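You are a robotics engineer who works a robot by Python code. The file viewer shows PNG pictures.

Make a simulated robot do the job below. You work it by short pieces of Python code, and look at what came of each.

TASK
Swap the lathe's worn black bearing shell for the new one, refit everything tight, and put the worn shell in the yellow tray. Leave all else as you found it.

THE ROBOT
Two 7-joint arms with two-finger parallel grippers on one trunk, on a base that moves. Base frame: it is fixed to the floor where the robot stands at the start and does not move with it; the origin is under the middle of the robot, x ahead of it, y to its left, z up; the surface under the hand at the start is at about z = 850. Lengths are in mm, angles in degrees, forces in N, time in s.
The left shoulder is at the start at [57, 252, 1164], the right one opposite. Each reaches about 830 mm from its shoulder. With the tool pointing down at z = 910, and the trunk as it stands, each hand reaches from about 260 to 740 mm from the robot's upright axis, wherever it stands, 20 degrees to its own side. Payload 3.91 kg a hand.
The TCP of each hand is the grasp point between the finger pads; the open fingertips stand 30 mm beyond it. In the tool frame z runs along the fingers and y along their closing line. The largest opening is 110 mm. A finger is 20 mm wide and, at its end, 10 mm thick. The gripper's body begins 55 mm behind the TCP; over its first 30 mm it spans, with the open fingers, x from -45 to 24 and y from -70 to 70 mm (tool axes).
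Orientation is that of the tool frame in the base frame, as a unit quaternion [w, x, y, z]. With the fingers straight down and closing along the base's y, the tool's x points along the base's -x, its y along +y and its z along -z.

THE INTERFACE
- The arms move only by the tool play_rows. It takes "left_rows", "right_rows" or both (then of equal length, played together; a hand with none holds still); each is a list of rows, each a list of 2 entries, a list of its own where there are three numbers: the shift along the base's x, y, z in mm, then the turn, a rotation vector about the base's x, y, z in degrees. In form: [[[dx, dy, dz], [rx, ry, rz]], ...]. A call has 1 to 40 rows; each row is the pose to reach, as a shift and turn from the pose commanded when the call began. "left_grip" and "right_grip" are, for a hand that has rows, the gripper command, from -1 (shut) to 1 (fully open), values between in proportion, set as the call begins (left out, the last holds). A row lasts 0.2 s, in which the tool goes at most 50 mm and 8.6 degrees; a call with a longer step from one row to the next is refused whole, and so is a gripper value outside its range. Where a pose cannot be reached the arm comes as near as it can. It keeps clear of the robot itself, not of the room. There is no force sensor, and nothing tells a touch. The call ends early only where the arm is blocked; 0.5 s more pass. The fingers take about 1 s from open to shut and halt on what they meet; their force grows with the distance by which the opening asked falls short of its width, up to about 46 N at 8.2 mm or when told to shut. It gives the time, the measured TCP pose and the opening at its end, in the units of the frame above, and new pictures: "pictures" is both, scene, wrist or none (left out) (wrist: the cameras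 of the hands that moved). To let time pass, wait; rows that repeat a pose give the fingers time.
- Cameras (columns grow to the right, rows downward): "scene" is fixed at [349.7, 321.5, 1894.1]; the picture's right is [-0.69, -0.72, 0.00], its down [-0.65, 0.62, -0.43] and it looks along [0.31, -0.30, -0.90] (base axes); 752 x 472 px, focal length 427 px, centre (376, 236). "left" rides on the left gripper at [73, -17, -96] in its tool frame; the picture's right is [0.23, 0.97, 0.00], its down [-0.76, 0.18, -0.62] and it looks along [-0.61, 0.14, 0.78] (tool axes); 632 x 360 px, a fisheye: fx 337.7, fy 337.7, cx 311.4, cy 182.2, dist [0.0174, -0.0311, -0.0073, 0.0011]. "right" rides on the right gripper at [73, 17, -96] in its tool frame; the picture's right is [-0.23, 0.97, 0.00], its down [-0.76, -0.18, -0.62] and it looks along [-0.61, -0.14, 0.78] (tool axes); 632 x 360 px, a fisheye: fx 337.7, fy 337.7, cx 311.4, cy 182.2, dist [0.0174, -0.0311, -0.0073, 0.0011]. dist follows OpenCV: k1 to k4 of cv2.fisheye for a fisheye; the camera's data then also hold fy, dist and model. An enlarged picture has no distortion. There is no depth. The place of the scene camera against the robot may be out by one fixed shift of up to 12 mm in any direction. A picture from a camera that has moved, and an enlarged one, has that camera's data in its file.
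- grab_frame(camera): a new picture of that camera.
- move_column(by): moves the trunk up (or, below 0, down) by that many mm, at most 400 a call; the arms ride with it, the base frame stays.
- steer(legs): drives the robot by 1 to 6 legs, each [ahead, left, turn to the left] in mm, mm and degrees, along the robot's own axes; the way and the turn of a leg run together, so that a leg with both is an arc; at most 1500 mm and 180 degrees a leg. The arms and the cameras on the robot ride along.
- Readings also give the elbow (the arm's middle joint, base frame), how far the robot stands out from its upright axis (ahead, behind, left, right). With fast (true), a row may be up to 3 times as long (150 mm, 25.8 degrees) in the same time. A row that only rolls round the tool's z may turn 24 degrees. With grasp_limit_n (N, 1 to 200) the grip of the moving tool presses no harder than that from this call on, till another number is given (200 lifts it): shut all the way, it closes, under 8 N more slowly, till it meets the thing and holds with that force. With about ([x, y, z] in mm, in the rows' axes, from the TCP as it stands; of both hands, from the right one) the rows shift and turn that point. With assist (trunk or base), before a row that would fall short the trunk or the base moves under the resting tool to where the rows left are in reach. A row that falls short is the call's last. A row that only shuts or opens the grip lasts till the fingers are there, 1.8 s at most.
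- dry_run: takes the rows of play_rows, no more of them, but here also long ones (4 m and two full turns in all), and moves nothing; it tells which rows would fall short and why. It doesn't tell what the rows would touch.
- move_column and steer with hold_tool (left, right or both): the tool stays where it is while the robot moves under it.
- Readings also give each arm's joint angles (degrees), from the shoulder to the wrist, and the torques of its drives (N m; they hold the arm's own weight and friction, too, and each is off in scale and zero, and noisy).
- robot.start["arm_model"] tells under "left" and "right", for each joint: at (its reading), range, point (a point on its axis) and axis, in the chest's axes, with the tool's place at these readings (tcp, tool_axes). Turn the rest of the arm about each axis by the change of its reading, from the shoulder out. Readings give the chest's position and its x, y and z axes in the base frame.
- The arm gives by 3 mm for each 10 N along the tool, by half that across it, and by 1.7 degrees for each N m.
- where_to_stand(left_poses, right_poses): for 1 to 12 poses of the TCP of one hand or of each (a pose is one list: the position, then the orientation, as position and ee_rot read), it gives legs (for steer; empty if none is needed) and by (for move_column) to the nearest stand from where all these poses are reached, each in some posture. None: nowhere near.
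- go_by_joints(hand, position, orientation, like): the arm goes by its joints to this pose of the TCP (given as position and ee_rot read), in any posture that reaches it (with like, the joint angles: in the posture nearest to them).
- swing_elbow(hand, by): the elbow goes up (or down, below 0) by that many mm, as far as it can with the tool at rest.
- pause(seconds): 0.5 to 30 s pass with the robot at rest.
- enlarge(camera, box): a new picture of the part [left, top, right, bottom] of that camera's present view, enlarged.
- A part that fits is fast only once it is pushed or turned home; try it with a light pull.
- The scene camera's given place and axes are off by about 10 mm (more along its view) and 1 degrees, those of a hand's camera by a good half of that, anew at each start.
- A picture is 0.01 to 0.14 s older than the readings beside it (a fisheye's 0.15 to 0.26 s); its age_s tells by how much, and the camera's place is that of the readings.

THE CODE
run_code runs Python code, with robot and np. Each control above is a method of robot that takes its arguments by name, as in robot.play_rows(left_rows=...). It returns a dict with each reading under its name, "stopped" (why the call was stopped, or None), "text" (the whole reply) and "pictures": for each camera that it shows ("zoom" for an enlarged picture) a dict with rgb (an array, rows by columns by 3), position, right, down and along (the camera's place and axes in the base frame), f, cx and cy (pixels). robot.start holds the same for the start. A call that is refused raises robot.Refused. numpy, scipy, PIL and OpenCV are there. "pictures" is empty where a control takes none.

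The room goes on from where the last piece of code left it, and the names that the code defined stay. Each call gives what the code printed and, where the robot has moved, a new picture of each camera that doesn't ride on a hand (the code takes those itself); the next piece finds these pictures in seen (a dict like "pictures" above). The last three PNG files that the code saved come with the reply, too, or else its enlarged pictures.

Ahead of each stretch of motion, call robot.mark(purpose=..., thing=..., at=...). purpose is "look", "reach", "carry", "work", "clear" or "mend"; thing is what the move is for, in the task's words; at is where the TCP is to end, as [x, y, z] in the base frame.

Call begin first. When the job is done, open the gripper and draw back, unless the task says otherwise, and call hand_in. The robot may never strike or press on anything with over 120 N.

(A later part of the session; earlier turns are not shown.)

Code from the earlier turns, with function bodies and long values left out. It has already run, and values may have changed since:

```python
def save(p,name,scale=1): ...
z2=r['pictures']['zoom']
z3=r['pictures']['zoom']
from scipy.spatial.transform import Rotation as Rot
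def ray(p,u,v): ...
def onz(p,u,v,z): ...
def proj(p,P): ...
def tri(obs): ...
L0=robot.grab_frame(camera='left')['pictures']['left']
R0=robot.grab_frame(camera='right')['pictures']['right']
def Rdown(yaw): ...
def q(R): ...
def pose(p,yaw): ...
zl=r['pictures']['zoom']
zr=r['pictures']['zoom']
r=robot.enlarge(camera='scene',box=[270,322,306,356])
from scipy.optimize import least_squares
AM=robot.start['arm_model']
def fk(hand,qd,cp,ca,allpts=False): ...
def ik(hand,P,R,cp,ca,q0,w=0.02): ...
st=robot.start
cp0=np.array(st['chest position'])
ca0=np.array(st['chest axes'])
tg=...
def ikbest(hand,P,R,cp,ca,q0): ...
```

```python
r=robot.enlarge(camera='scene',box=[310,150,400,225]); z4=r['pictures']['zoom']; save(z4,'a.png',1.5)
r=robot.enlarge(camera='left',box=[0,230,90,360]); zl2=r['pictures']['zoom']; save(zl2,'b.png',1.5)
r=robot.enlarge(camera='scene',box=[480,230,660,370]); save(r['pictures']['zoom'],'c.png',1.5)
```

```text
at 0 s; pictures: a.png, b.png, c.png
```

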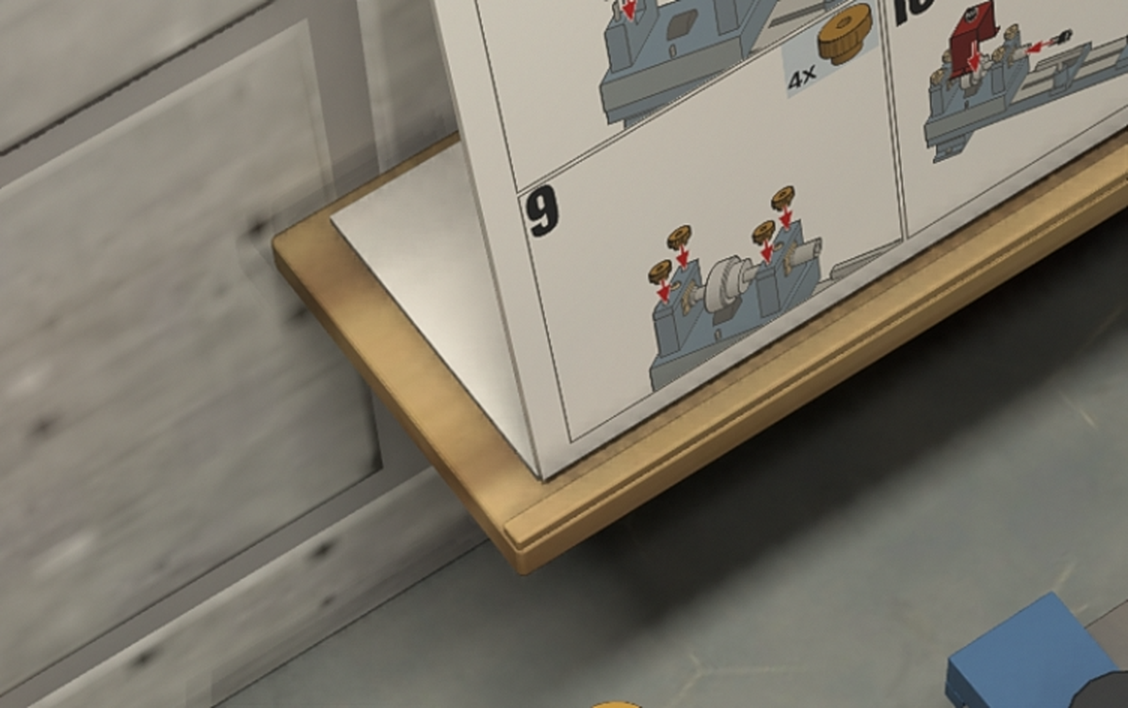

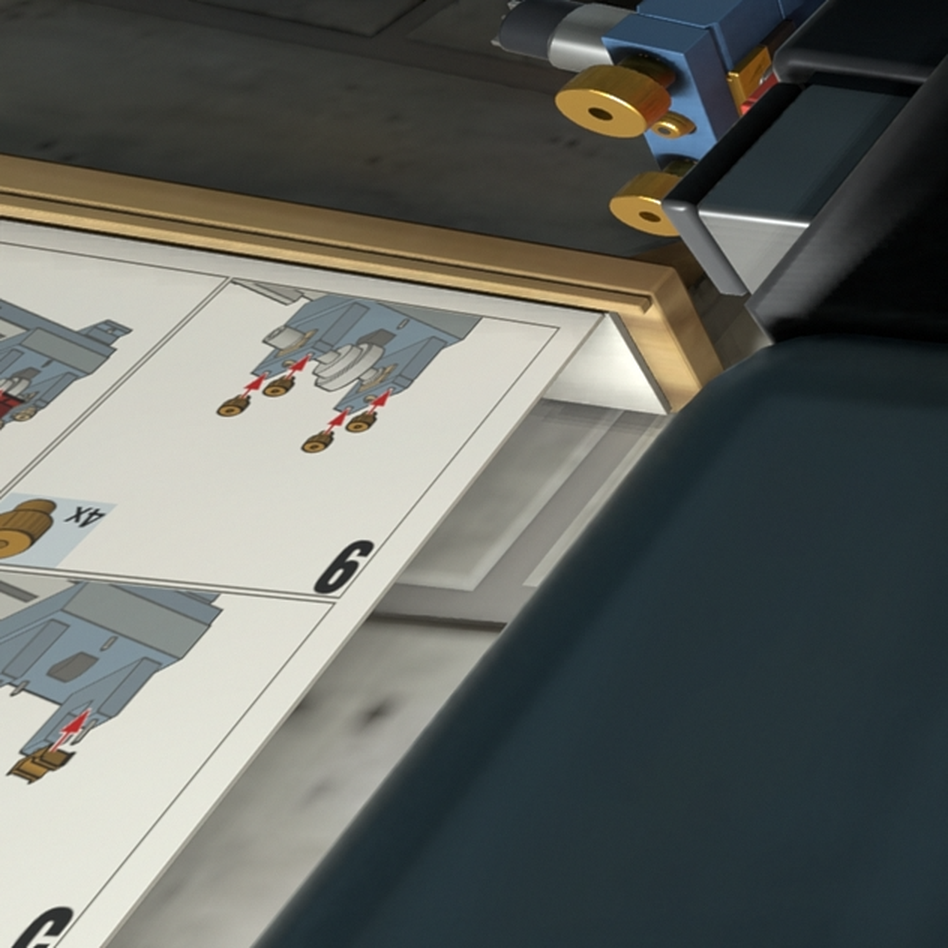

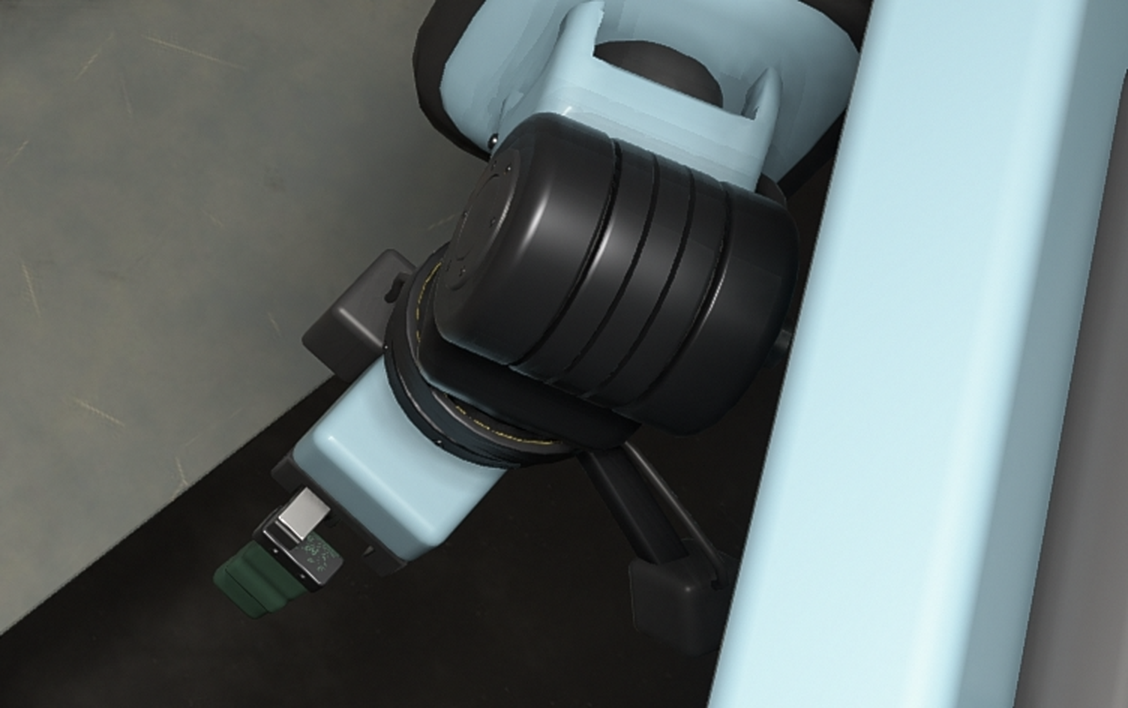

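```python
print('board bottom',tri([(z4,541/1.5,481/1.5),(zl2,607/1.5,314/1.5)]))
print('board back',tri([(z4,331/1.5,216/1.5),(zl2,668/1.5,413/1.5)]))
print('shelf corner',tri([(z4,522/1.5,573/1.5),(zl2,670/1.5,267/1.5)]))
print('grid pt',tri([(z4,518/1.5,193/1.5),(zl2,336/1.5,602/1.5)]))
print('grid pt0',tri([(z4,571/1.5,441/1.5),(zl2,559/1.5,327/1.5)]))
```

```text
board bottom (array([ 741.3,   30.7, 1055. ]), [7.78, 7.78])
board back (array([ 833.5,   17.2, 1053.8]), [7.92, 7.92])
shelf corner (array([ 732.6,   44.6, 1038.4]), [6.84, 6.84])
grid pt (array([ 756.1,   17.8, 1148. ]), [7.79, 7.79])
grid pt0 (array([ 741.2,   20.1, 1061.8]), [7.38, 7.38])
at 0 s; pictures: none, as the robot has not moved
```

```python
robot.mark(purpose='reach',thing='lathe guard',at=[351,396,1236])
r=robot.move_column(by=70); print(r['text']); last=r
```

```text
clock: 1.4
left_position: [351.0, 397.1, 1234.0]
left_ee_rot: [-0.003, 0.0, 1.0, 0.0]
left_grip_width: 110.1
left_joint angles: [4.9, 123.3, 18.9, 112.6, 124.4, -86.4, 29.2]
left_joint torques: [9.01, 10.36, 6.36, -3.81, -0.01, -0.11, -0.03]
left_elbow: [70.0, 526.4, 1428.9]
right_position: [301.1, -3.8, 1219.0]
right_ee_rot: [-0.003, 0.0, 1.0, -0.001]
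right_grip_width: 110.1
right_joint angles: [107.3, 9.8, -64.5, 111.3, -74.1, 112.3, -74.1]
right_joint torques: [14.84, 0.2, 7.79, -0.46, 0.16, 0.11, 0.02]
right_elbow: [351.0, -283.5, 1286.6]
trunk travel left (down, up): [-495.0, 19.0]
robot x, y, heading: [-1.8, -3.2, 0.0]
stands out: [416.0, 280.0, 606.0, 351.0]
chest position: [-0.7, 0.3, 1247.6]
chest axes: [[0.9784, -0.0001, -0.2068], [0.0001, 1.0, -0.0002], [0.2068, 0.0001, 0.9784]]
at 1 s; pictures: scene
```

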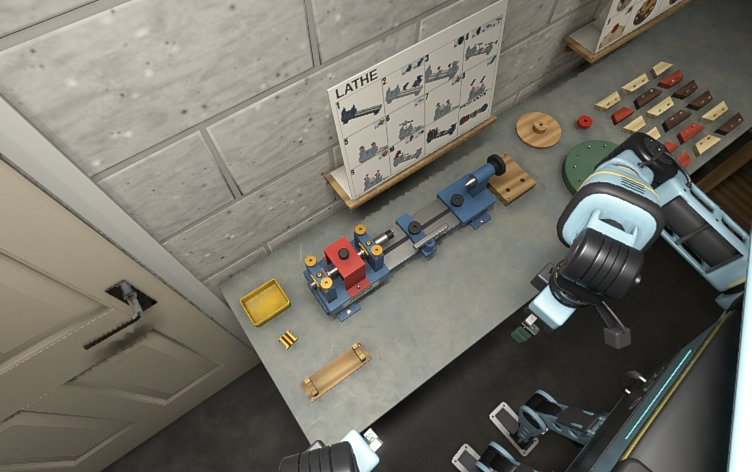

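```python
cp1=np.array(last['chest position']); ca1=np.array(last['chest axes'])
TH=-8.8
Uv=np.array([np.cos(np.radians(TH)),np.sin(np.radians(TH)),0]); Vv=np.array([-Uv[1],Uv[0],0])
O=np.array([652,122,0.])
def W(u,v,z): return O+u*Uv+v*Vv+[0,0,z]
tg2={'n1':(W(32,65,1060),-9),'n4':(W(-32,-65,1060),-9),'n3':(W(32,-65,1060),-9),'n3hi':(W(32,-65,1130),-9),'guardhi':(W(0,0,1160),-9),'tray':([755,308,890],-9),'new':([650,325,885],-90),'cradle':([518,289,920],-9),'g':(W(-170,-190,970),-9),'p1':(W(-230,0,885),-9),'p2':(W(-230,-100,885),-9),'p3':(W(-120,-80,885),-9),'p4':(W(-90,180,885),-9)}
for dx,dy,th in [(150,0,-9),(165,10,-9),(165,-20,-9)]:
    Rz=Rot.from_euler('z',th,degrees=True).as_matrix()
    cp=Rz@cp1+[dx,dy,0]; ca=(Rz@ca1.T).T
    print(dx,dy,th)
    for n,(P,yaw) in tg2.items():
        x,e=ikbest('left',np.array(P,float),Rdown(yaw),cp,ca,np.array([110,40,-97,100,90,-85,60.]))
        print('  ',n,x.round(0),round(e,1),fk('left',x,cp,ca,True)[2][3].round(0))
S=seen['scene']
print([onz(S,528,398,z) for z in (400,500)], [onz(S,632,380,z) for z in (800,900,1000)])
r=robot.enlarge(camera='scene',box=[440,300,752,472]); save(r['pictures']['zoom'],'c.png',1.5)
```

```text
150 0 -9
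   n1 [ 110.   45. -100.   92.   95.  -85.   46.] 0.0 [ 494.  416. 1273.]
   n4 [ 111.   33. -101.  104.   96.  -83.   70.] 0.0 [ 521.  356. 1286.]
   n3 [ 110.   28. -100.   87.   97.  -84.   59.] 0.0 [ 531.  325. 1280.]
   n3hi [ 119.   27. -102.   86.  105.  -87.   57.] 0.0 [ 523.  322. 1327.]
   guardhi [ 124.   38. -103.   96.  107.  -90.   56.] 0.0 [ 494.  387. 1342.]
   tray [ 82.  45. -86.  64.  82. -76.  19.] 0.0 [ 480.  422. 1161.]
   new [ 76.  63. -84.  94.  76. -74. -48.] 0.0 [ 412.  499. 1167.]
   cradle [ 72.  75. -83. 127.  70. -77.  54.] 0.0 [ 357.  540. 1189.]
   g [ 100.   15. -103.  117.   82.  -79.  103.] 0.0 [ 542.  249. 1225.]
   p1 [ 73.  53. -99. 138.  55. -83.  88.] 0.0 [ 439.  460. 1132.]
   p2 [  81.   31. -106.  131.   59.  -82.  104.] 0.0 [ 506.  346. 1130.]
   p3 [ 83.  34. -99. 114.  68. -79.  83.] 0.0 [ 506.  361. 1146.]
   p4 [ 71.  69. -82. 108.  72. -74.  42.] 0.0 [ 383.  521. 1170.]
165 10 -9
   n1 [ 110.   45. -100.   95.   95.  -85.   50.] 0.0 [ 509.  427. 1274.]
   n4 [ 112.   32. -101.  106.   96.  -82.   73.] 0.0 [ 538.  360. 1288.]
   n3 [ 110.   27. -100.   90.   97.  -83.   62.] 0.0 [ 546.  332. 1282.]
   n3hi [ 119.   26. -101.   89.  105.  -87.   60.] 0.0 [ 538.  330. 1329.]
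   guardhi [ 124.   38. -102.   99.  108.  -89.   59.] 0.0 [ 509.  396. 1345.]
   tray [ 82.  47. -86.  70.  81. -75.  23.] 0.0 [ 489.  441. 1162.]
   new [ 75.  64. -84.  98.  75. -74. -45.] 0.0 [ 423.  513. 1167.]
   cradle [ 71.  75. -83. 130.  69. -78.  57.] 0.0 [ 372.  550. 1187.]
   g [ 100.   12. -104.  117.   82.  -78.  106.] 0.0 [ 557.  244. 1226.]
   p1 [  74.   50. -101.  139.   53.  -84.   93.] 0.0 [ 462.  459. 1127.]
   p2 [  82.   28. -107.  131.   59.  -83.  108.] 0.0 [ 526.  339. 1129.]
   p3 [  83.   32. -100.  115.   67.  -79.   87.] 0.0 [ 524.  362. 1144.]
   p4 [ 70.  69. -82. 112.  71. -74.  45.] 0.0 [ 395.  533. 1169.]
165 -20 -9
   n1 [ 110.   49. -100.   96.   95.  -85.   47.] 0.0 [ 496.  417. 1272.]
   n4 [ 112.   37. -101.  109.   96.  -83.   71.] 0.0 [ 527.  358. 1285.]
   n3 [ 110.   32. -101.   93.   97.  -84.   61.] 0.0 [ 539.  329. 1281.]
   n3hi [ 119.   31. -102.   92.  105.  -87.   59.] 0.0 [ 531.  326. 1328.]
   guardhi [ 125.   43. -103.  101.  107.  -90.   56.] 0.0 [ 498.  389. 1341.]
   tray [ 82.  50. -85.  69.  82. -75.  20.] 0.0 [ 481.  423. 1163.]
   new [ 73.  66. -82.  97.  76. -73. -49.] 0.0 [ 410.  494. 1170.]
   cradle [ 65.  80. -78. 129.  70. -76.  52.] 0.0 [ 348.  532. 1195.]
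   g [ 100.   17. -104.  122.   81.  -79.  106.] 0.0 [ 556.  244. 1226.]
   p1 [ 70.  57. -97. 141.  52. -83.  87.] 0.0 [ 433.  461. 1131.]
   p2 [  80.   34. -107.  135.   56.  -84.  105.] 0.0 [ 512.  345. 1126.]
   p3 [ 82.  38. -99. 118.  66. -79.  84.] 0.0 [ 512.  362. 1144.]
   p4 [ 67.  73. -79. 111.  72. -73.  40.] 0.0 [ 378.  514. 1175.]
[array([  90.2, -121.3,  400. ]), array([107.5, -91.7, 500. ])] [array([   9.2, -219.6,  800. ]), array([  40.3, -170.2,  900. ]), array([  71.4, -120.7, 1000. ])]
at 1 s; pictures: c.png
```

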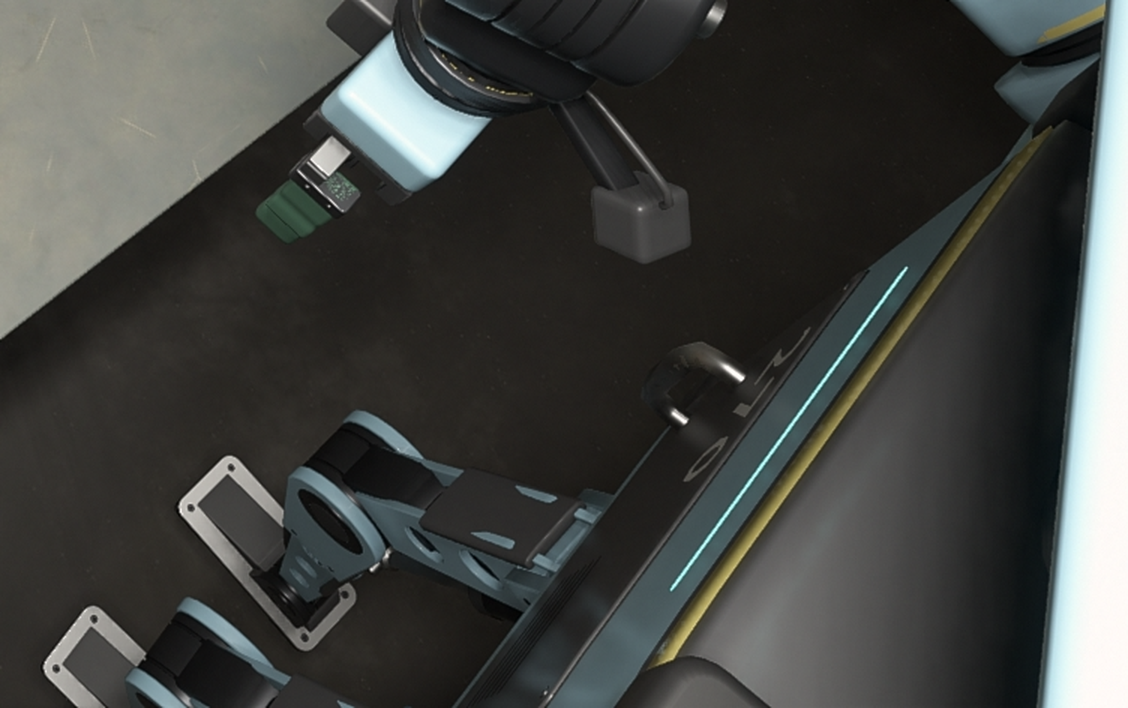

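```python
robot.mark(purpose='reach',thing='lathe guard',at=[564,337,1234])
r=robot.steer(legs=[[155,14,-9]]); print(r['text']); last=r
```

```text
clock: 3.4
left_position: [560.6, 337.1, 1236.1]
left_ee_rot: [0.0, 0.079, 0.997, 0.0]
left_grip_width: 110.1
left_joint angles: [5.2, 123.2, 19.0, 112.7, 124.4, -86.4, 29.3]
left_joint torques: [8.78, 10.55, 5.92, -4.59, -0.07, 0.04, -0.02]
left_elbow: [303.9, 510.6, 1428.3]
right_position: [447.2, -48.6, 1221.7]
right_ee_rot: [-0.001, 0.079, 0.997, 0.001]
right_grip_width: 110.1
right_joint angles: [107.4, 9.7, -64.4, 111.3, -74.1, 112.3, -74.0]
right_joint torques: [14.64, 0.13, 7.78, -0.98, 0.03, 0.05, -0.09]
right_elbow: [453.7, -331.6, 1289.3]
trunk travel left (down, up): [-495.0, 19.0]
robot x, y, heading: [149.6, 1.3, -9.2]
stands out: [414.0, 280.0, 605.0, 351.0]
chest position: [152.2, 1.6, 1246.5]
chest axes: [[0.9664, -0.1553, -0.2047], [0.1587, 0.9873, 0.0], [0.2021, -0.0325, 0.9788]]
at 3 s; pictures: scene
```

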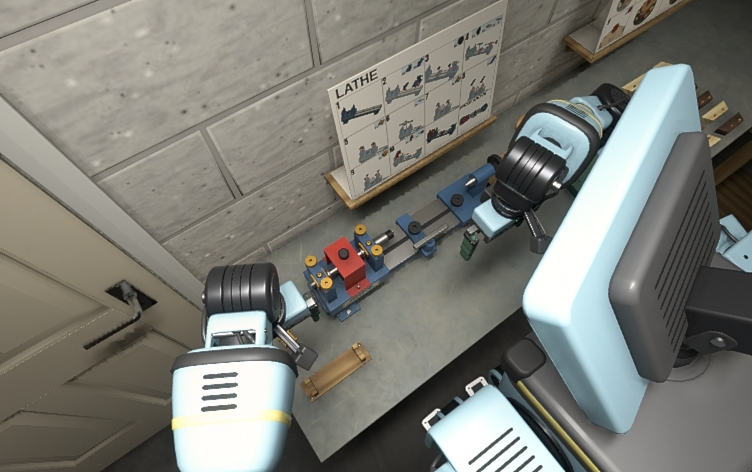

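```python
PICS={}
def grab(cam,name,scale=1.5,sv=True):
    p=robot.grab_frame(camera=cam)['pictures'][cam]; p['cam']=cam; PICS[name]=p
    if sv: save(p,name+'.png',scale)
    return p
def zoom(cam,box,name,scale=1.5,sv=True):
    p=robot.enlarge(camera=cam,box=[int(round(b)) for b in box])['pictures']['zoom']; p['cam']=cam; PICS[name]=p
    if sv: save(p,name+'.png',scale)
    return p
for n,p,c in [('z2',z2,'scene'),('z3',z3,'scene'),('z4',z4,'scene'),('zl',zl,'left'),('zl2',zl2,'left'),('zr',zr,'right'),('L0',L0,'left'),('R0',R0,'right')]:
    p['cam']=c; PICS[n]=p
L1=grab('left','L1'); R1=grab('right','R1')
```

```text
at 3 s; pictures: L1.png, R1.png
```

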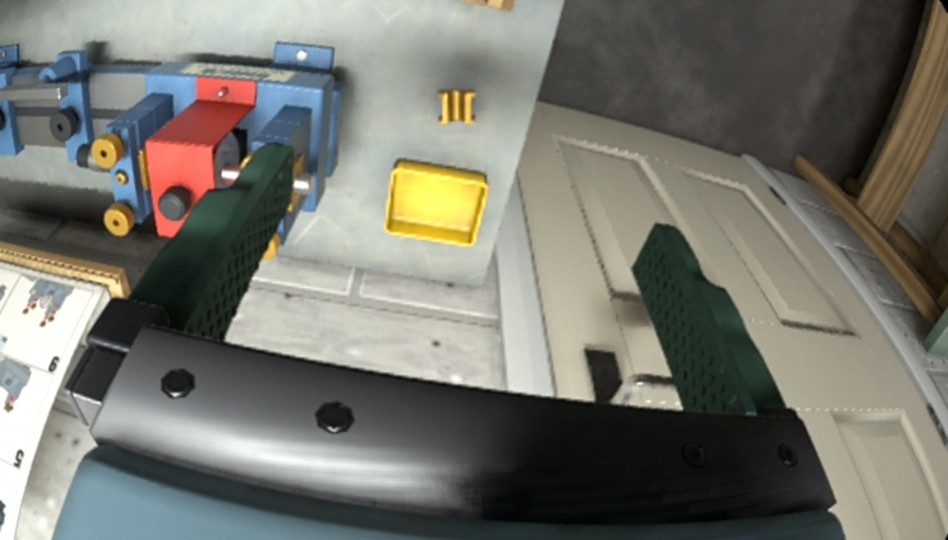

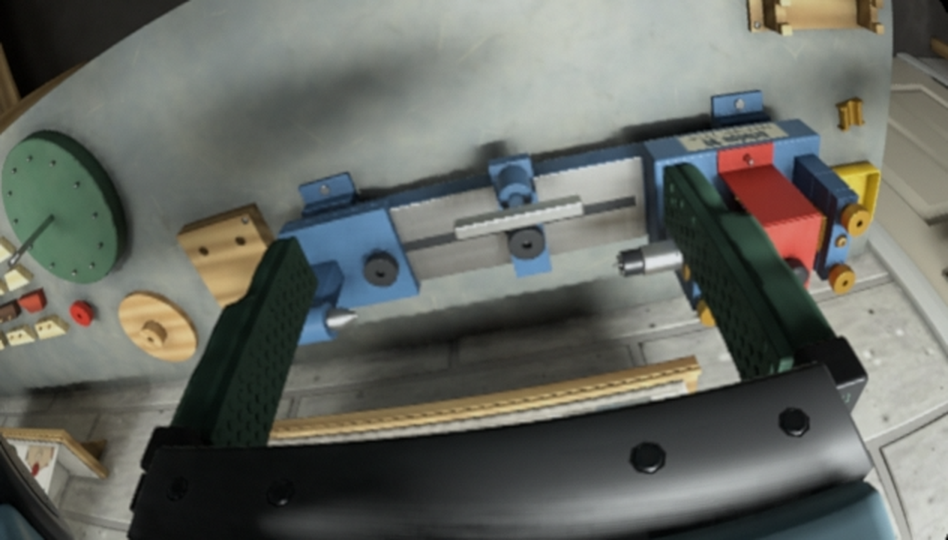

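```python
zoom('left',[50,20,230,180],'L1a'); zoom('left',[245,50,335,170],'L1b'); zoom('right',[460,50,600,200],'R1a')
```

```text
at 3 s; pictures: L1a.png, L1b.png, R1a.png
```

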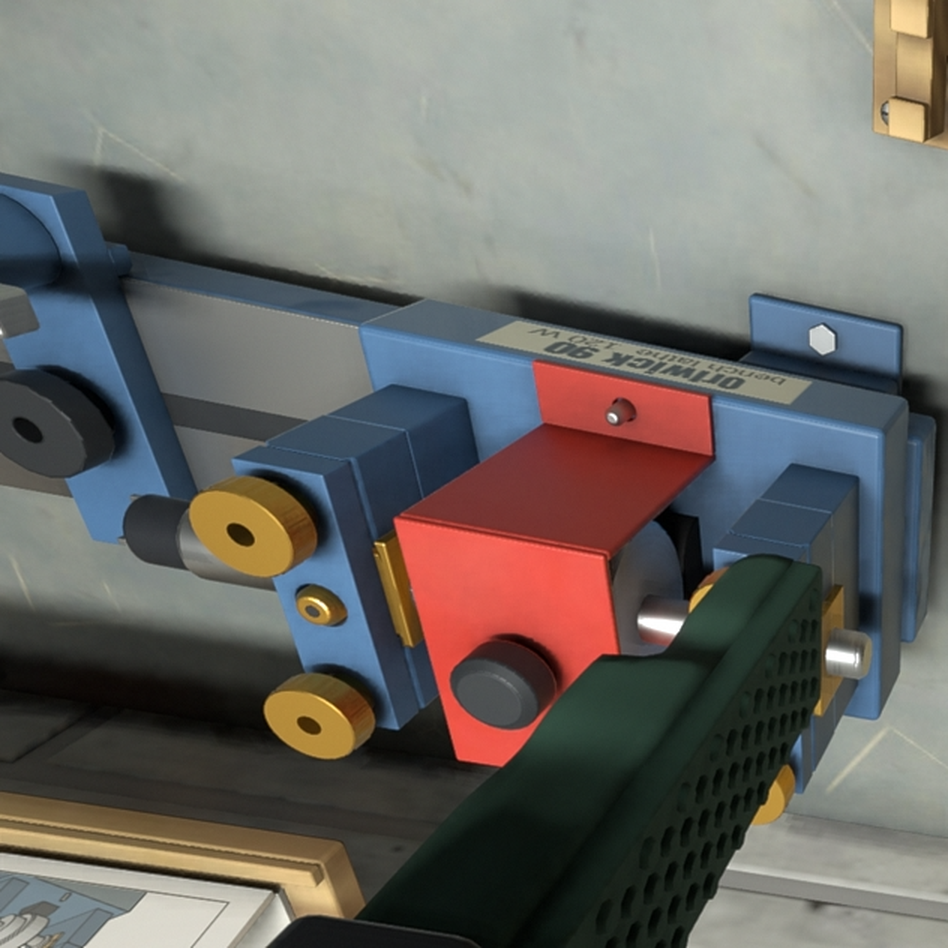

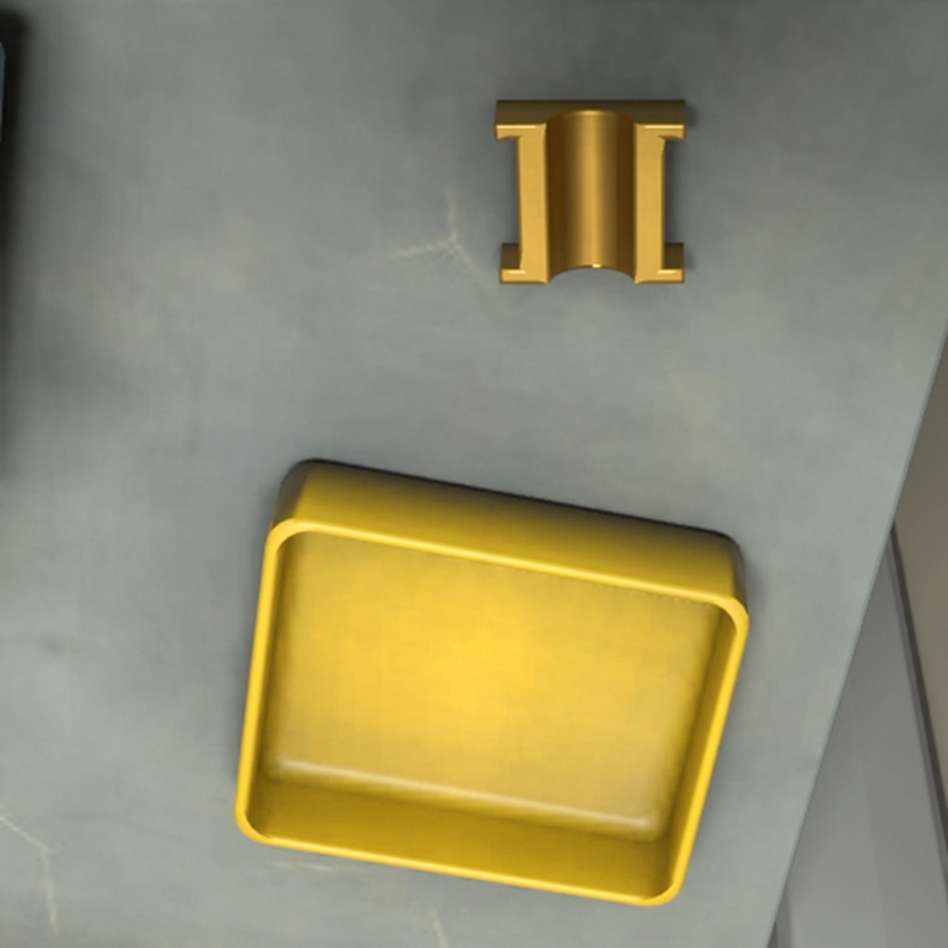

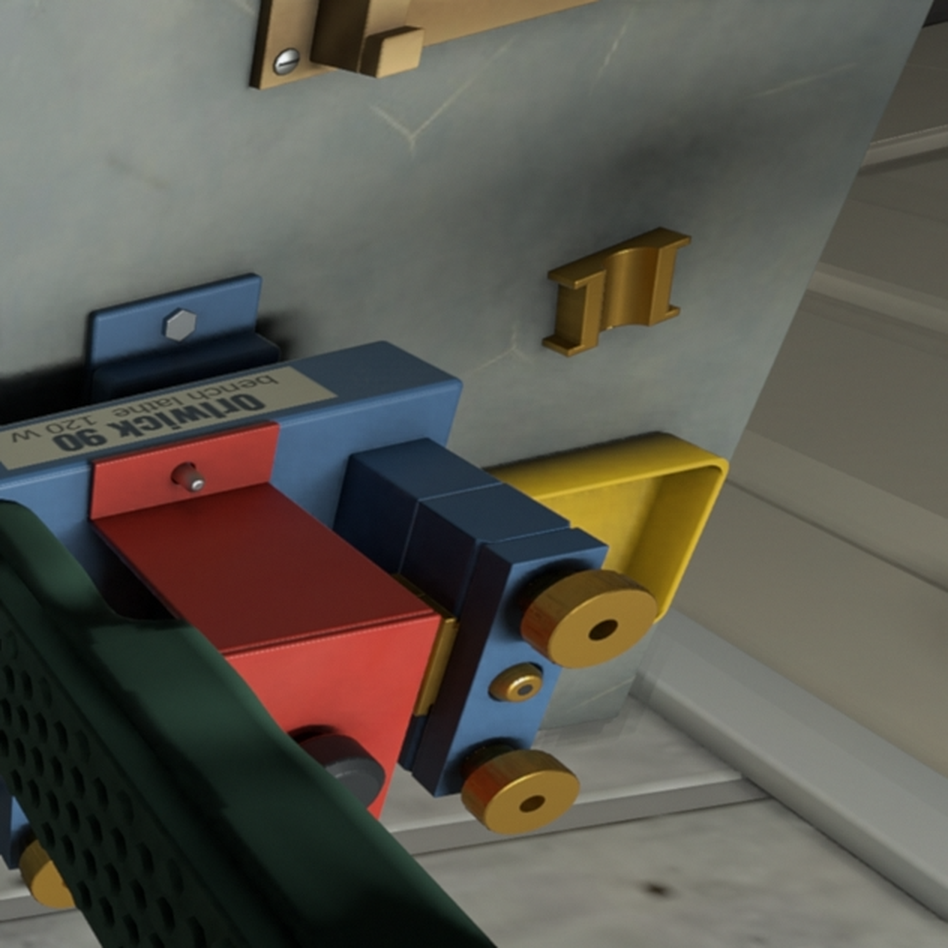

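```python
from scipy.spatial.transform import Slerp
def Rq(qq): return Rot.from_quat([qq[1],qq[2],qq[3],qq[0]])
def meas(r,h): return np.array(r[h+'_position'],float),Rq(r[h+'_ee_rot'])
CMD={h:meas(last,h) for h in ('left','right')}
def build(hand,wps,start=None):
    # wps: (P,R,step[,rotstep]); returns absolute poses, one per row
    P0,R0_=start or CMD[hand]; out=[]
    for w in wps:
        P1=np.array(w[0],float); R1_=w[1] if w[1] is not None else R0_
        step=w[2] if len(w)>2 else 45; rs=w[3] if len(w)>3 else 8.3
        rv=(R1_*R0_.inv()).as_rotvec(); n=max(1,int(np.ceil(max(np.linalg.norm(P1-P0)/step,np.degrees(np.linalg.norm(rv))/rs)-1e-6)))
        for i in range(1,n+1): out.append((P0+(P1-P0)*i/n,Rot.from_rotvec(rv*i/n)*R0_))
        P0,R0_=P1,R1_
    return out
def torows(hand,poses):
    P0,R0_=CMD[hand]; rows=[]; prev=np.zeros(3)
    for P,R in poses:
        rv=(R*R0_.inv()).as_rotvec(); a=np.linalg.norm(rv)
        if a>1e-6:
            alt=rv*(a-2*np.pi)/a
            if np.linalg.norm(alt-prev)<np.linalg.norm(rv-prev): rv=alt
        prev=rv
        rows.append([[round(float(x),2) for x in P-P0],[round(float(x),3) for x in np.degrees(rv)]])
    return rows
def yawof(R):
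    m=R.as_matrix(); return float(np.degrees(np.arctan2(-m[0,1],m[1,1])))
def rep(r,hand):
    P,R=meas(r,hand); Pc,Rc=CMD[hand]
    print(f"t={r['clock']} {hand} P={P} err={P-Pc} rot_err={np.degrees((R*Rc.inv()).as_rotvec()).round(2)} yaw={yawof(R):.1f} w={r[hand+'_grip_width']} stopped={r['stopped']}\n   q={np.array(r[hand+'_joint angles']).round(0)} tau={r[hand+'_joint torques']}")
LOG=[]
def play(hand,poses,grip=None,quiet=False,**kw):
    global last
    rows=torows(hand,poses); a={hand+'_rows':rows}
    if grip is not None: a[hand+'_grip']=float(grip)
    r=robot.play_rows(**a,**kw); last=r; LOG.append(r)
    CMD[hand]=poses[-1]
    if r['stopped']: print('STOPPED',r['text'])
    if not quiet: rep(r,hand)
    return r
def go(hand,wps,grip=None,**kw): return play(hand,build(hand,wps),grip,**kw)
def dry(hand,wps):
    print(robot.dry_run(**{hand+'_rows':torows(hand,build(hand,wps))})['text'])
def G(w): return 2*w/110-1
Robs=Rot.from_rotvec(Uv*np.radians(34))*Rdown(TH+90+13)
Cobs=W(-12,-345,1140)
Pobs=Cobs-Robs.apply([73,17,-96])
print(Pobs,Robs.as_matrix(),Robs.apply([-0.61,-0.14,0.78]))
dry('right',[(Pobs+[-25,-10,30],Robs,45),(Pobs,Robs,20)])
cp2=np.array(last['chest position']); ca2=np.array(last['chest axes'])
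x,e=ikbest('right',Pobs,Robs,cp2,ca2,np.array(last['right_joint angles'])); print(x,e,fk('right',x,cp2,ca2,True)[2])
print('knob',tri([(PICS['z2'],329,156),(PICS['L1a'],495/1.5,691/1.5)]))
print('n4',tri([(PICS['zl'],360/1.5,594/1.5),(PICS['L1a'],240/1.5,534/1.5)]))
print('n3',tri([(PICS['zl'],415/1.5,708/1.5),(PICS['L1a'],308/1.5,725/1.5)]))
print('pin',tri([(PICS['zr'],446/1.5,558/1.5),(PICS['L1a'],613/1.5,417/1.5),(PICS['R1a'],197/1.5,484/1.5)]))
print('bolt',tri([(PICS['zr'],458/1.5,276/1.5),(PICS['L1a'],821/1.5,340/1.5),(PICS['R1a'],180/1.5,325/1.5)]))
```

```text
[ 605.2 -102.7 1102.3] [[ 0.1 -1.   0.1]
 [-0.8 -0.   0.6]
 [-0.5 -0.1 -0.8]] [ 0.1  0.9 -0.3]
right hand would fall short: row 10, 11, 12, 13, 14, 15, 16 (row 10: joint 7 at its end (1 is at the shoulder); short by 6.0 mm and 3.0 degrees; another posture of the arm reaches the last pose; with assist the robot looks for a place from which the rows are in reach)
[ 143.1   11.6 -147.   101.9 -164.   -27.1 -104. ] 37.52198997193585 [array([ 142.6, -181.2, 1242.4]), array([ 131.5, -250.3, 1242.4]), array([ 200.9, -281.8, 1306.9]), array([ 384.3, -342.4, 1440.7]), array([ 463.4, -301.7, 1389.3]), array([ 578.9, -201. , 1247.3]), array([ 585.4, -166.2, 1205.2])]
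knob (array([ 663.4,  124.6, 1046.2]), [5.01, 5.01])
n4 (array([ 622.8,   75.7, 1046.8]), [1.29, 1.29])
n3 (array([ 684.2,   67.2, 1046.9]), [1.47, 1.47])
pin (array([613.6, 140.9, 967.5]), [1.6, 3.35, 1.84])
bolt (array([610.5, 180.9, 867.6]), [1.48, 2.69, 1.53])
at 3 s; pictures: scene
```

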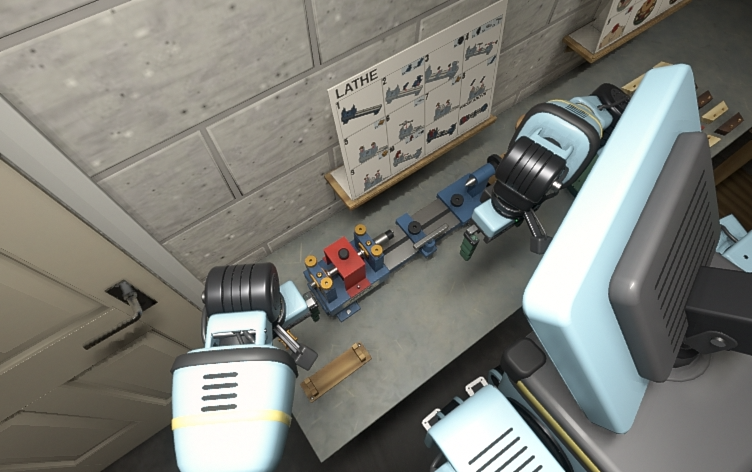

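```python
rng=np.random.default_rng(0)
qr=np.array(last['right_joint angles'])
O=np.array([663,138,0.]); TH=-8.2
Uv=np.array([np.cos(np.radians(TH)),np.sin(np.radians(TH)),0]); Vv=np.array([-Uv[1],Uv[0],0])
def obs_pose(u,v,z,pitch,head=None):
    C=W(u,v,z); d=W(0,-20,1020)-C; hd=np.degrees(np.arctan2(d[1],d[0])) if head is None else head
    ax=np.array([np.sin(np.radians(hd)),-np.cos(np.radians(hd)),0])
    R=Rot.from_rotvec(ax*np.radians(pitch))*Rdown(hd+13)
    return C-R.apply([73,17,-96]),R,hd
for (u,v,z,pt) in [(-20,-345,1140,34),(-60,-345,1140,30),(-100,-340,1140,30)]:
    P,R,hd=obs_pose(u,v,z,pt); print(u,v,P,hd)
    sols=[]
    for k in range(14):
        q0=qr+rng.normal(0,[20,15,40,10,70,60,70])*(k>0)
        x,e=ikbest('right',P,R,cp2,ca2,q0)
        if e<1 and not any(np.abs(x-s).max()<10 for s in sols): sols.append(x); print('   ',x.round(0),fk('right',x,cp2,ca2,True)[2][3])
```

```text
-20 -345 [ 617.7  -87.2 1102.3] 78.27854662307776
    [ 98.  30. -83.  97. -80.  64. 145.] [ 409.6 -435.1 1228.4]
-60 -345 [ 590.7  -88.  1094.3] 71.34009090707087
    [ 97.  31. -81. 106.  91. -68. -20.] [ 404.6 -441.6 1220.1]
-100 -340 [ 564.4  -82.5 1094.3] 64.44597536373868
    [  80.   27.  -61.  114. -104.   84.  172.] [ 398.2 -424.5 1141.3]
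    [ 98.  32. -82. 114.  85. -67.  -5.] [ 399.7 -448.9 1224.8]
at 3 s; pictures: none, as the robot has not moved
```

```python
MOUNT={}
def mount_from(p,P,R):
    Rm=R.as_matrix(); return Rm.T@(np.array(p['position'])-P), Rm.T@np.array([p['right'],p['down'],p['along']]).T
MOUNT['left']=mount_from(L1,*meas(last,'left')); MOUNT['right']=mount_from(R1,*meas(last,'right'))
print(MOUNT)
def simcam(hand,P,R):
    t,M=MOUNT[hand]; Rm=R.as_matrix(); A=Rm@M; p=dict(PICS['L1' if hand=='left' else 'R1'])
    p.update(position=P+Rm@t,right=A[:,0],down=A[:,1],along=A[:,2]); return p
pts=np.array([W(-32,-66,1045),W(32,-66,1045),W(32,-66,1090),W(-32,66,1045),W(32,66,1045),W(32,66,1090),W(-50,0,950)])
for (u,v,z,pt,hd) in [(-70,-340,1150,25,40),(-70,-340,1150,35,35),(-70,-340,1140,30,45),(-70,-340,1140,40,30)]:
    P,R,hd=obs_pose(u,v,z,pt,hd)
    x,e=ikbest('right',P,R,cp2,ca2,qr)
    print(u,v,pt,hd,P,(P-O)@Uv,(P-O)@Vv,x.round(0),round(e,1)); print(proj(simcam('right',P,R),pts).round(0).tolist())
```

```text
{'left': (array([ 70.8, -17.4, -96.3]), array([[ 0.2, -0.8, -0.6],
       [ 1. ,  0.2,  0.1],
       [ 0. , -0.6,  0.8]])), 'right': (array([ 73.5,  18. , -97. ]), array([[-0.2, -0.8, -0.6],
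       [ 1. , -0.2, -0.1],
       [ 0. , -0.6,  0.8]]))}
-70 -340 25 40 [ 628.4 -118.9 1094.7] 2.426612022035771 -259.2095820232589 [ 105.   30.  -90.  104.  -98.   68. -166.] 0.0
[[497.0, 192.0], [430.0, 212.0], [437.0, 261.0], [520.0, 226.0], [471.0, 240.0], [476.0, 276.0], [504.0, 127.0]]
-70 -340 35 35 [ 640.7 -121.9 1114.4] 14.99449734560844 -260.3808355253119 [ 104.   33.  -88.  108. -107.   63. -158.] 0.0
[[524.0, 133.0], [458.0, 152.0], [464.0, 201.0], [547.0, 169.0], [499.0, 181.0], [503.0, 218.0], [531.0, 68.0]]
-70 -340 30 45 [ 625.2 -108.8 1094.3] -2.2490348624190126 -249.67391068139955 [ 102.   31.  -88.  106. -100.   64. -170.] 0.0
[[472.0, 182.0], [404.0, 198.0], [408.0, 247.0], [493.0, 215.0], [443.0, 225.0], [447.0, 261.0], [483.0, 115.0]]
-70 -340 40 30 [ 648.5 -129.1 1114.6] 23.70361333016558 -266.444321445223 [ 103.   35.  -88.  110. -114.   61. -150.] 0.0
[[555.0, 114.0], [488.0, 132.0], [494.0, 182.0], [576.0, 148.0], [528.0, 159.0], [533.0, 196.0], [559.0, 44.0]]
at 3 s; pictures: none, as the robot has not moved
```

```python
Pobs,Robs,_=obs_pose(-80,-345,1140,35,38)
P0=CMD['right'][0]
poses=[]
rv=(Robs*CMD['right'][1].inv()).as_rotvec(); n=11
for i in range(1,n+1):
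    s=i/n; s=0.6*s+0.4*(3*s*s-2*s**3)
    p=P0+(Pobs-P0)*s; p[2]=P0[2]+(Pobs[2]-P0[2])*s**1.5
    poses.append((p,Rot.from_rotvec(rv*s)*CMD['right'][1]))
t=robot.dry_run(right_rows=torows('right',poses))['text']; print(t)
if 'fall short' not in t:
    robot.mark(purpose='clear',thing='right hand out of the way of the headstock',at=Pobs.round().tolist())
    play('right',poses,grip=-1)
    grab('right','R2')
ql=np.array(last['left_joint angles']); cp2=np.array(last['chest position']); ca2=np.array(last['chest axes'])
Ppre=W(-35,10,1165)
x,e=ikbest('left',Ppre,Rdown(TH),cp2,ca2,np.array([110,40,-97,100,90,-85,60.])); print(x,e)
for s in np.linspace(0,1,9):
    p,T,pts_=fk('left',ql+(x-ql)*s,cp2,ca2,True); print(p,T[:,2],pts_[3])
```

```text
every row is in reach
t=6.1 right P=[ 625.9 -121.3 1103.7] err=[-0.6 -0.8 -0.7] rot_err=[-0.1 -0.3 -0. ] yaw=48.7 w=0.1 stopped=None
   q=[  98.   34.  -82.  111. -109.   66. -161.] tau=[16.21, 0.25, 9.11, 0.55, -0.16, -0.24, 0.03]
[ 126.    45.  -102.5  104.   107.6  -90.7   58.2] 0.0007139630310489573
[ 562.9  338.6 1237. ] [ 0. -0. -1.] [ 306.   510.3 1428.9]
[ 555.3  389.  1220. ] [ 0.  -0.1 -1. ] [ 271.2  547.7 1380.1]
[ 555.   404.7 1187. ] [ 0.  -0.3 -1. ] [ 262.6  569.6 1321.5]
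[ 566.2  385.6 1153. ] [ 0.  -0.4 -0.9] [ 281.1  574.9 1266.9]
[ 584.4  339.6 1130.3] [-0.  -0.5 -0.9] [ 321.6  564.3 1229.1]
[ 601.6  279.6 1123.3] [-0.1 -0.5 -0.9] [ 374.   540.3 1217.2]
[ 613.   220.4 1129.2] [-0.1 -0.4 -0.9] [ 425.7  506.2 1234.6]
[ 620.4  175.1 1143.2] [-0.1 -0.2 -1. ] [ 464.5  465.9 1278.7]
[ 629.8  152.9 1165. ] [-0. -0. -1.] [ 480.5  422.7 1342.2]
at 6 s; pictures: scene, R2.png
```

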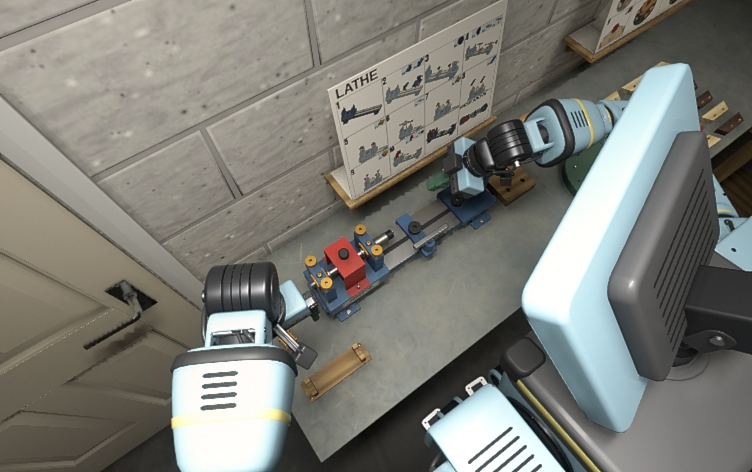

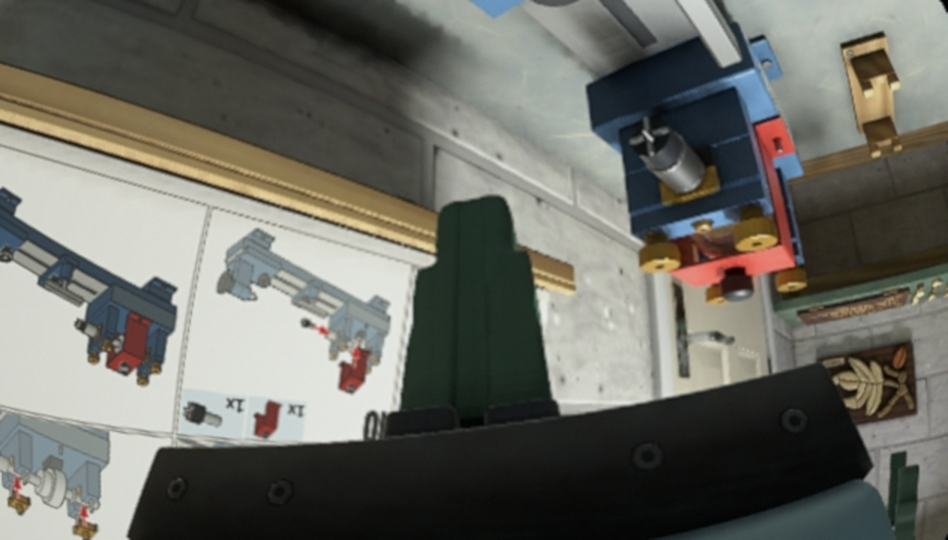

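```python
Ppre=W(-35,10,1180)
x,e=ikbest('left',Ppre,Rdown(TH),cp2,ca2,np.array([110,40,-97,100,90,-85,60.]))
robot.mark(purpose='reach',thing='lathe guard',at=Ppre.round().tolist())
r=robot.go_by_joints(hand='left',position=Ppre.tolist(),orientation=q(Rdown(TH)),like=[float(a) for a in x]); last=r
CMD['left']=(Ppre,Rdown(TH)); rep(r,'left'); print(r['text'])
L2=grab('left','L2')
zoom('right',[405,60,555,215],'R2a')
```

```text
Traceback (most recent call last):
  File "code19", line 5, in <module>
    r=robot.go_by_joints(hand='left',position=Ppre.tolist(),orientation=q(Rdown(TH)),like=[float(a) for a in x]); last=r
Refused: it found no way there; nothing moved
at 6 s; pictures: scene
```

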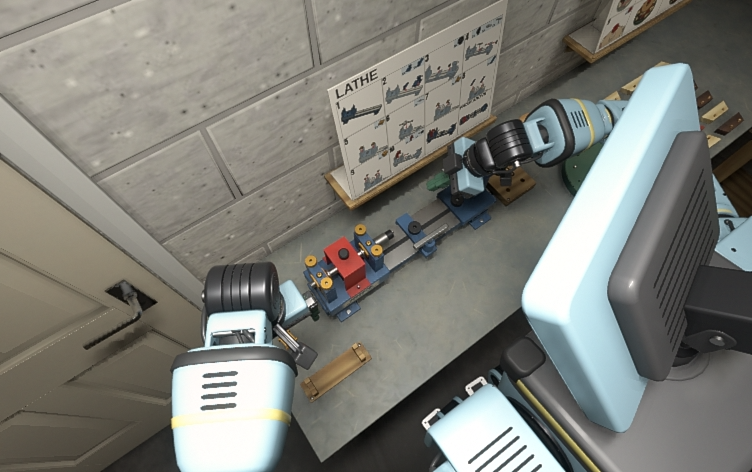

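```python
Ppre=W(-35,10,1162)
x,e=ikbest('left',Ppre,Rdown(TH),cp2,ca2,np.array([110,40,-97,100,90,-85,60.]))
print(min(fk('left',ql+(x-ql)*s,cp2,ca2)[0][2] for s in np.linspace(0,1,30)))
robot.mark(purpose='reach',thing='lathe guard',at=Ppre.round().tolist())
r=robot.go_by_joints(hand='left',position=Ppre.tolist(),orientation=q(Rdown(TH)),like=[float(a) for a in x]); last=r
CMD['left']=(Ppre,Rdown(TH)); rep(r,'left'); print(r['text'])
L2=grab('left','L2')
zoom('right',[405,60,555,215],'R2a')
```

```text
1121.6808966660758
Traceback (most recent call last):
  File "code20", line 6, in <module>
    r=robot.go_by_joints(hand='left',position=Ppre.tolist(),orientation=q(Rdown(TH)),like=[float(a) for a in x]); last=r
Refused: it found no way there; nothing moved
at 6 s; pictures: scene
```

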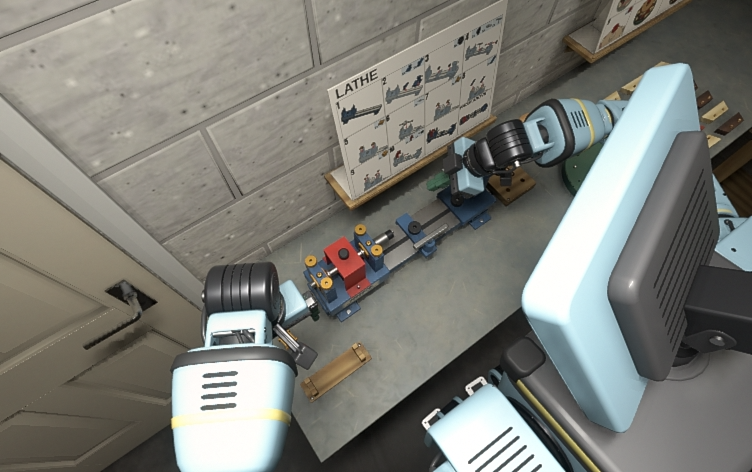

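```python
ok=False
for Ppre in [W(-50,60,1170),W(-70,110,1170),W(-90,160,1170),W(-110,210,1170),W(-130,250,1170)]:
    x,e=ikbest('left',Ppre,Rdown(TH),cp2,ca2,np.array([110,60,-97,100,90,-85,60.]))
    print(Ppre,x,e,min(fk('left',ql+(x-ql)*s,cp2,ca2)[0][2] for s in np.linspace(0,1,30)))
    robot.mark(purpose='reach',thing='lathe guard',at=Ppre.round().tolist())
    try:
        r=robot.go_by_joints(hand='left',position=Ppre.tolist(),orientation=q(Rdown(TH)),like=[float(a) for a in x]); last=r; ok=True; break
    except robot.Refused as ex: print(ex)
if ok:
    CMD['left']=(Ppre,Rdown(TH)); rep(r,'left'); print(r['text'])
    L2=grab('left','L2')
zoom('right',[405,60,555,215],'R2a')
```

```text
[ 622.1  204.5 1170. ] [ 127.8   53.1 -103.   107.4  107.   -93.1   53.9] 0.0008306905689297557 1130.0091400575934
t=11.3 left P=[ 622.7  204.6 1169.9] err=[ 0.6  0.1 -0.1] rot_err=[-0.3  0.  -0.2] yaw=-8.4 w=110.1 stopped=None
   q=[124.  54. -98. 107. 106. -96.  54.] tau=[15.37, -1.86, 7.41, -1.93, -0.05, 0.04, -0.07]
clock: 11.3
left_position: [622.7, 204.6, 1169.9]
left_ee_rot: [0.0, 0.073, 0.997, -0.003]
left_grip_width: 110.1
left_joint angles: [124.1, 53.8, -97.9, 107.3, 105.5, -95.5, 54.2]
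left_joint torques: [15.37, -1.86, 7.41, -1.93, -0.05, 0.04, -0.07]
left_elbow: [455.9, 464.1, 1323.2]
right_position: [626.4, -121.3, 1103.7]
right_ee_rot: [0.295, -0.409, 0.861, 0.064]
right_grip_width: 0.1
right_joint angles: [98.7, 34.5, -83.2, 110.9, -108.9, 65.3, -160.6]
right_joint torques: [17.09, -0.15, 9.02, 0.3, -0.1, -0.27, 0.02]
right_elbow: [394.2, -459.4, 1225.5]
trunk travel left (down, up): [-495.0, 19.0]
robot x, y, heading: [149.8, 1.3, -9.2]
stands out: [522.0, 280.0, 574.0, 480.0]
chest position: [153.9, 3.0, 1246.8]
chest axes: [[0.9661, -0.1553, -0.2063], [0.1588, 0.9873, 0.0], [0.2037, -0.0327, 0.9785]]
at 11 s; pictures: scene, L2.png, R2a.png
```

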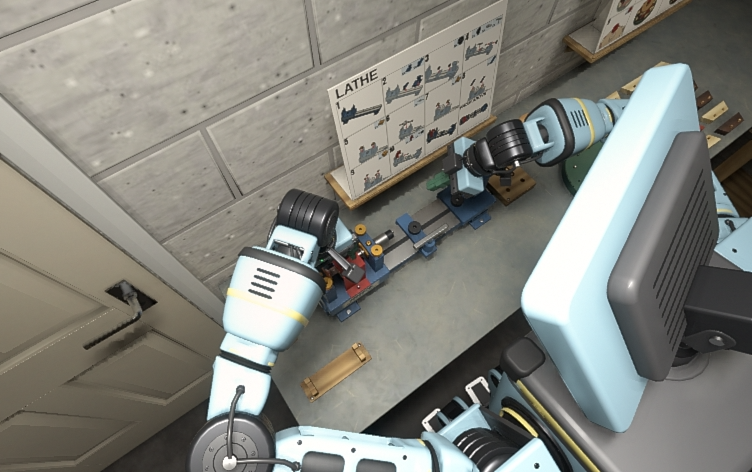

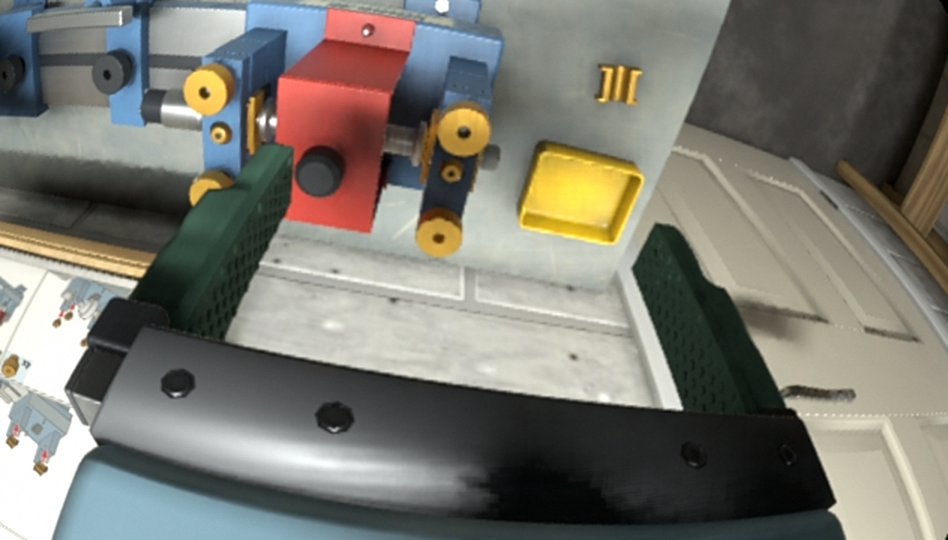

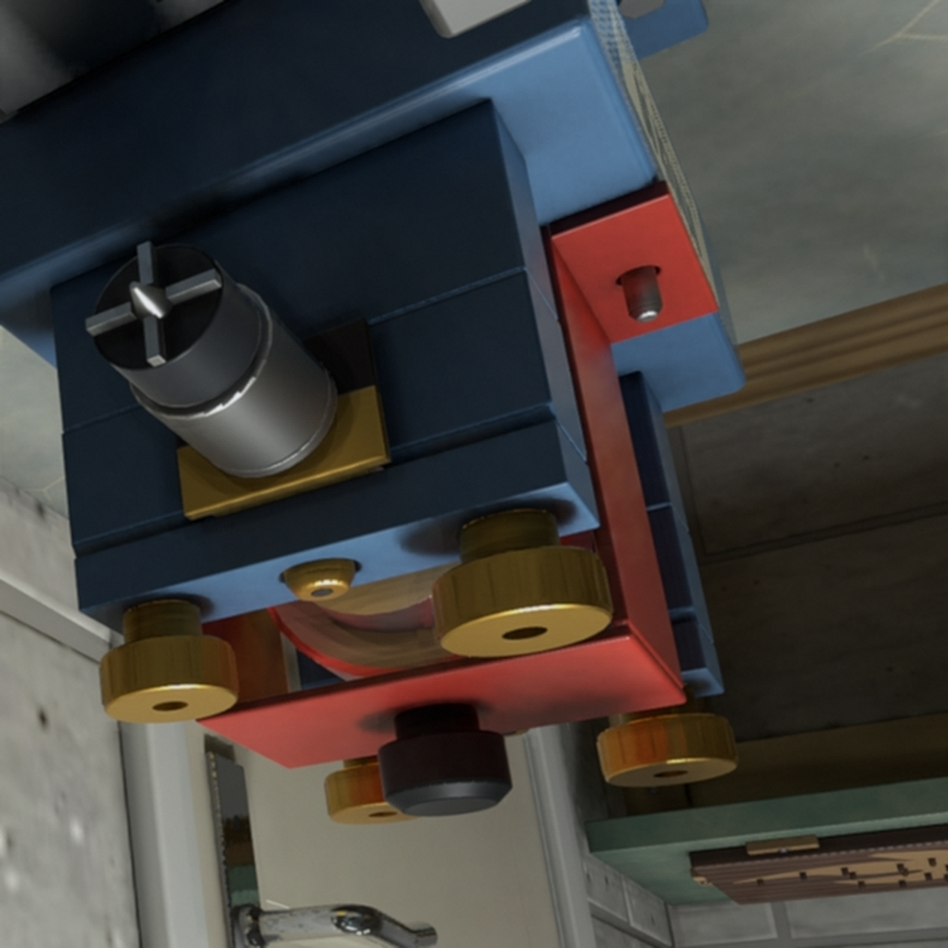

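```python
zoom('left',[115,0,245,150],'L2a'); zoom('left',[235,0,345,180],'L2b'); zoom('left',[340,20,470,200],'L2c')
r=robot.play_rows.__doc__; print(r)
```

```text
None
at 11 s; pictures: L2a.png, L2b.png, L2c.png
```

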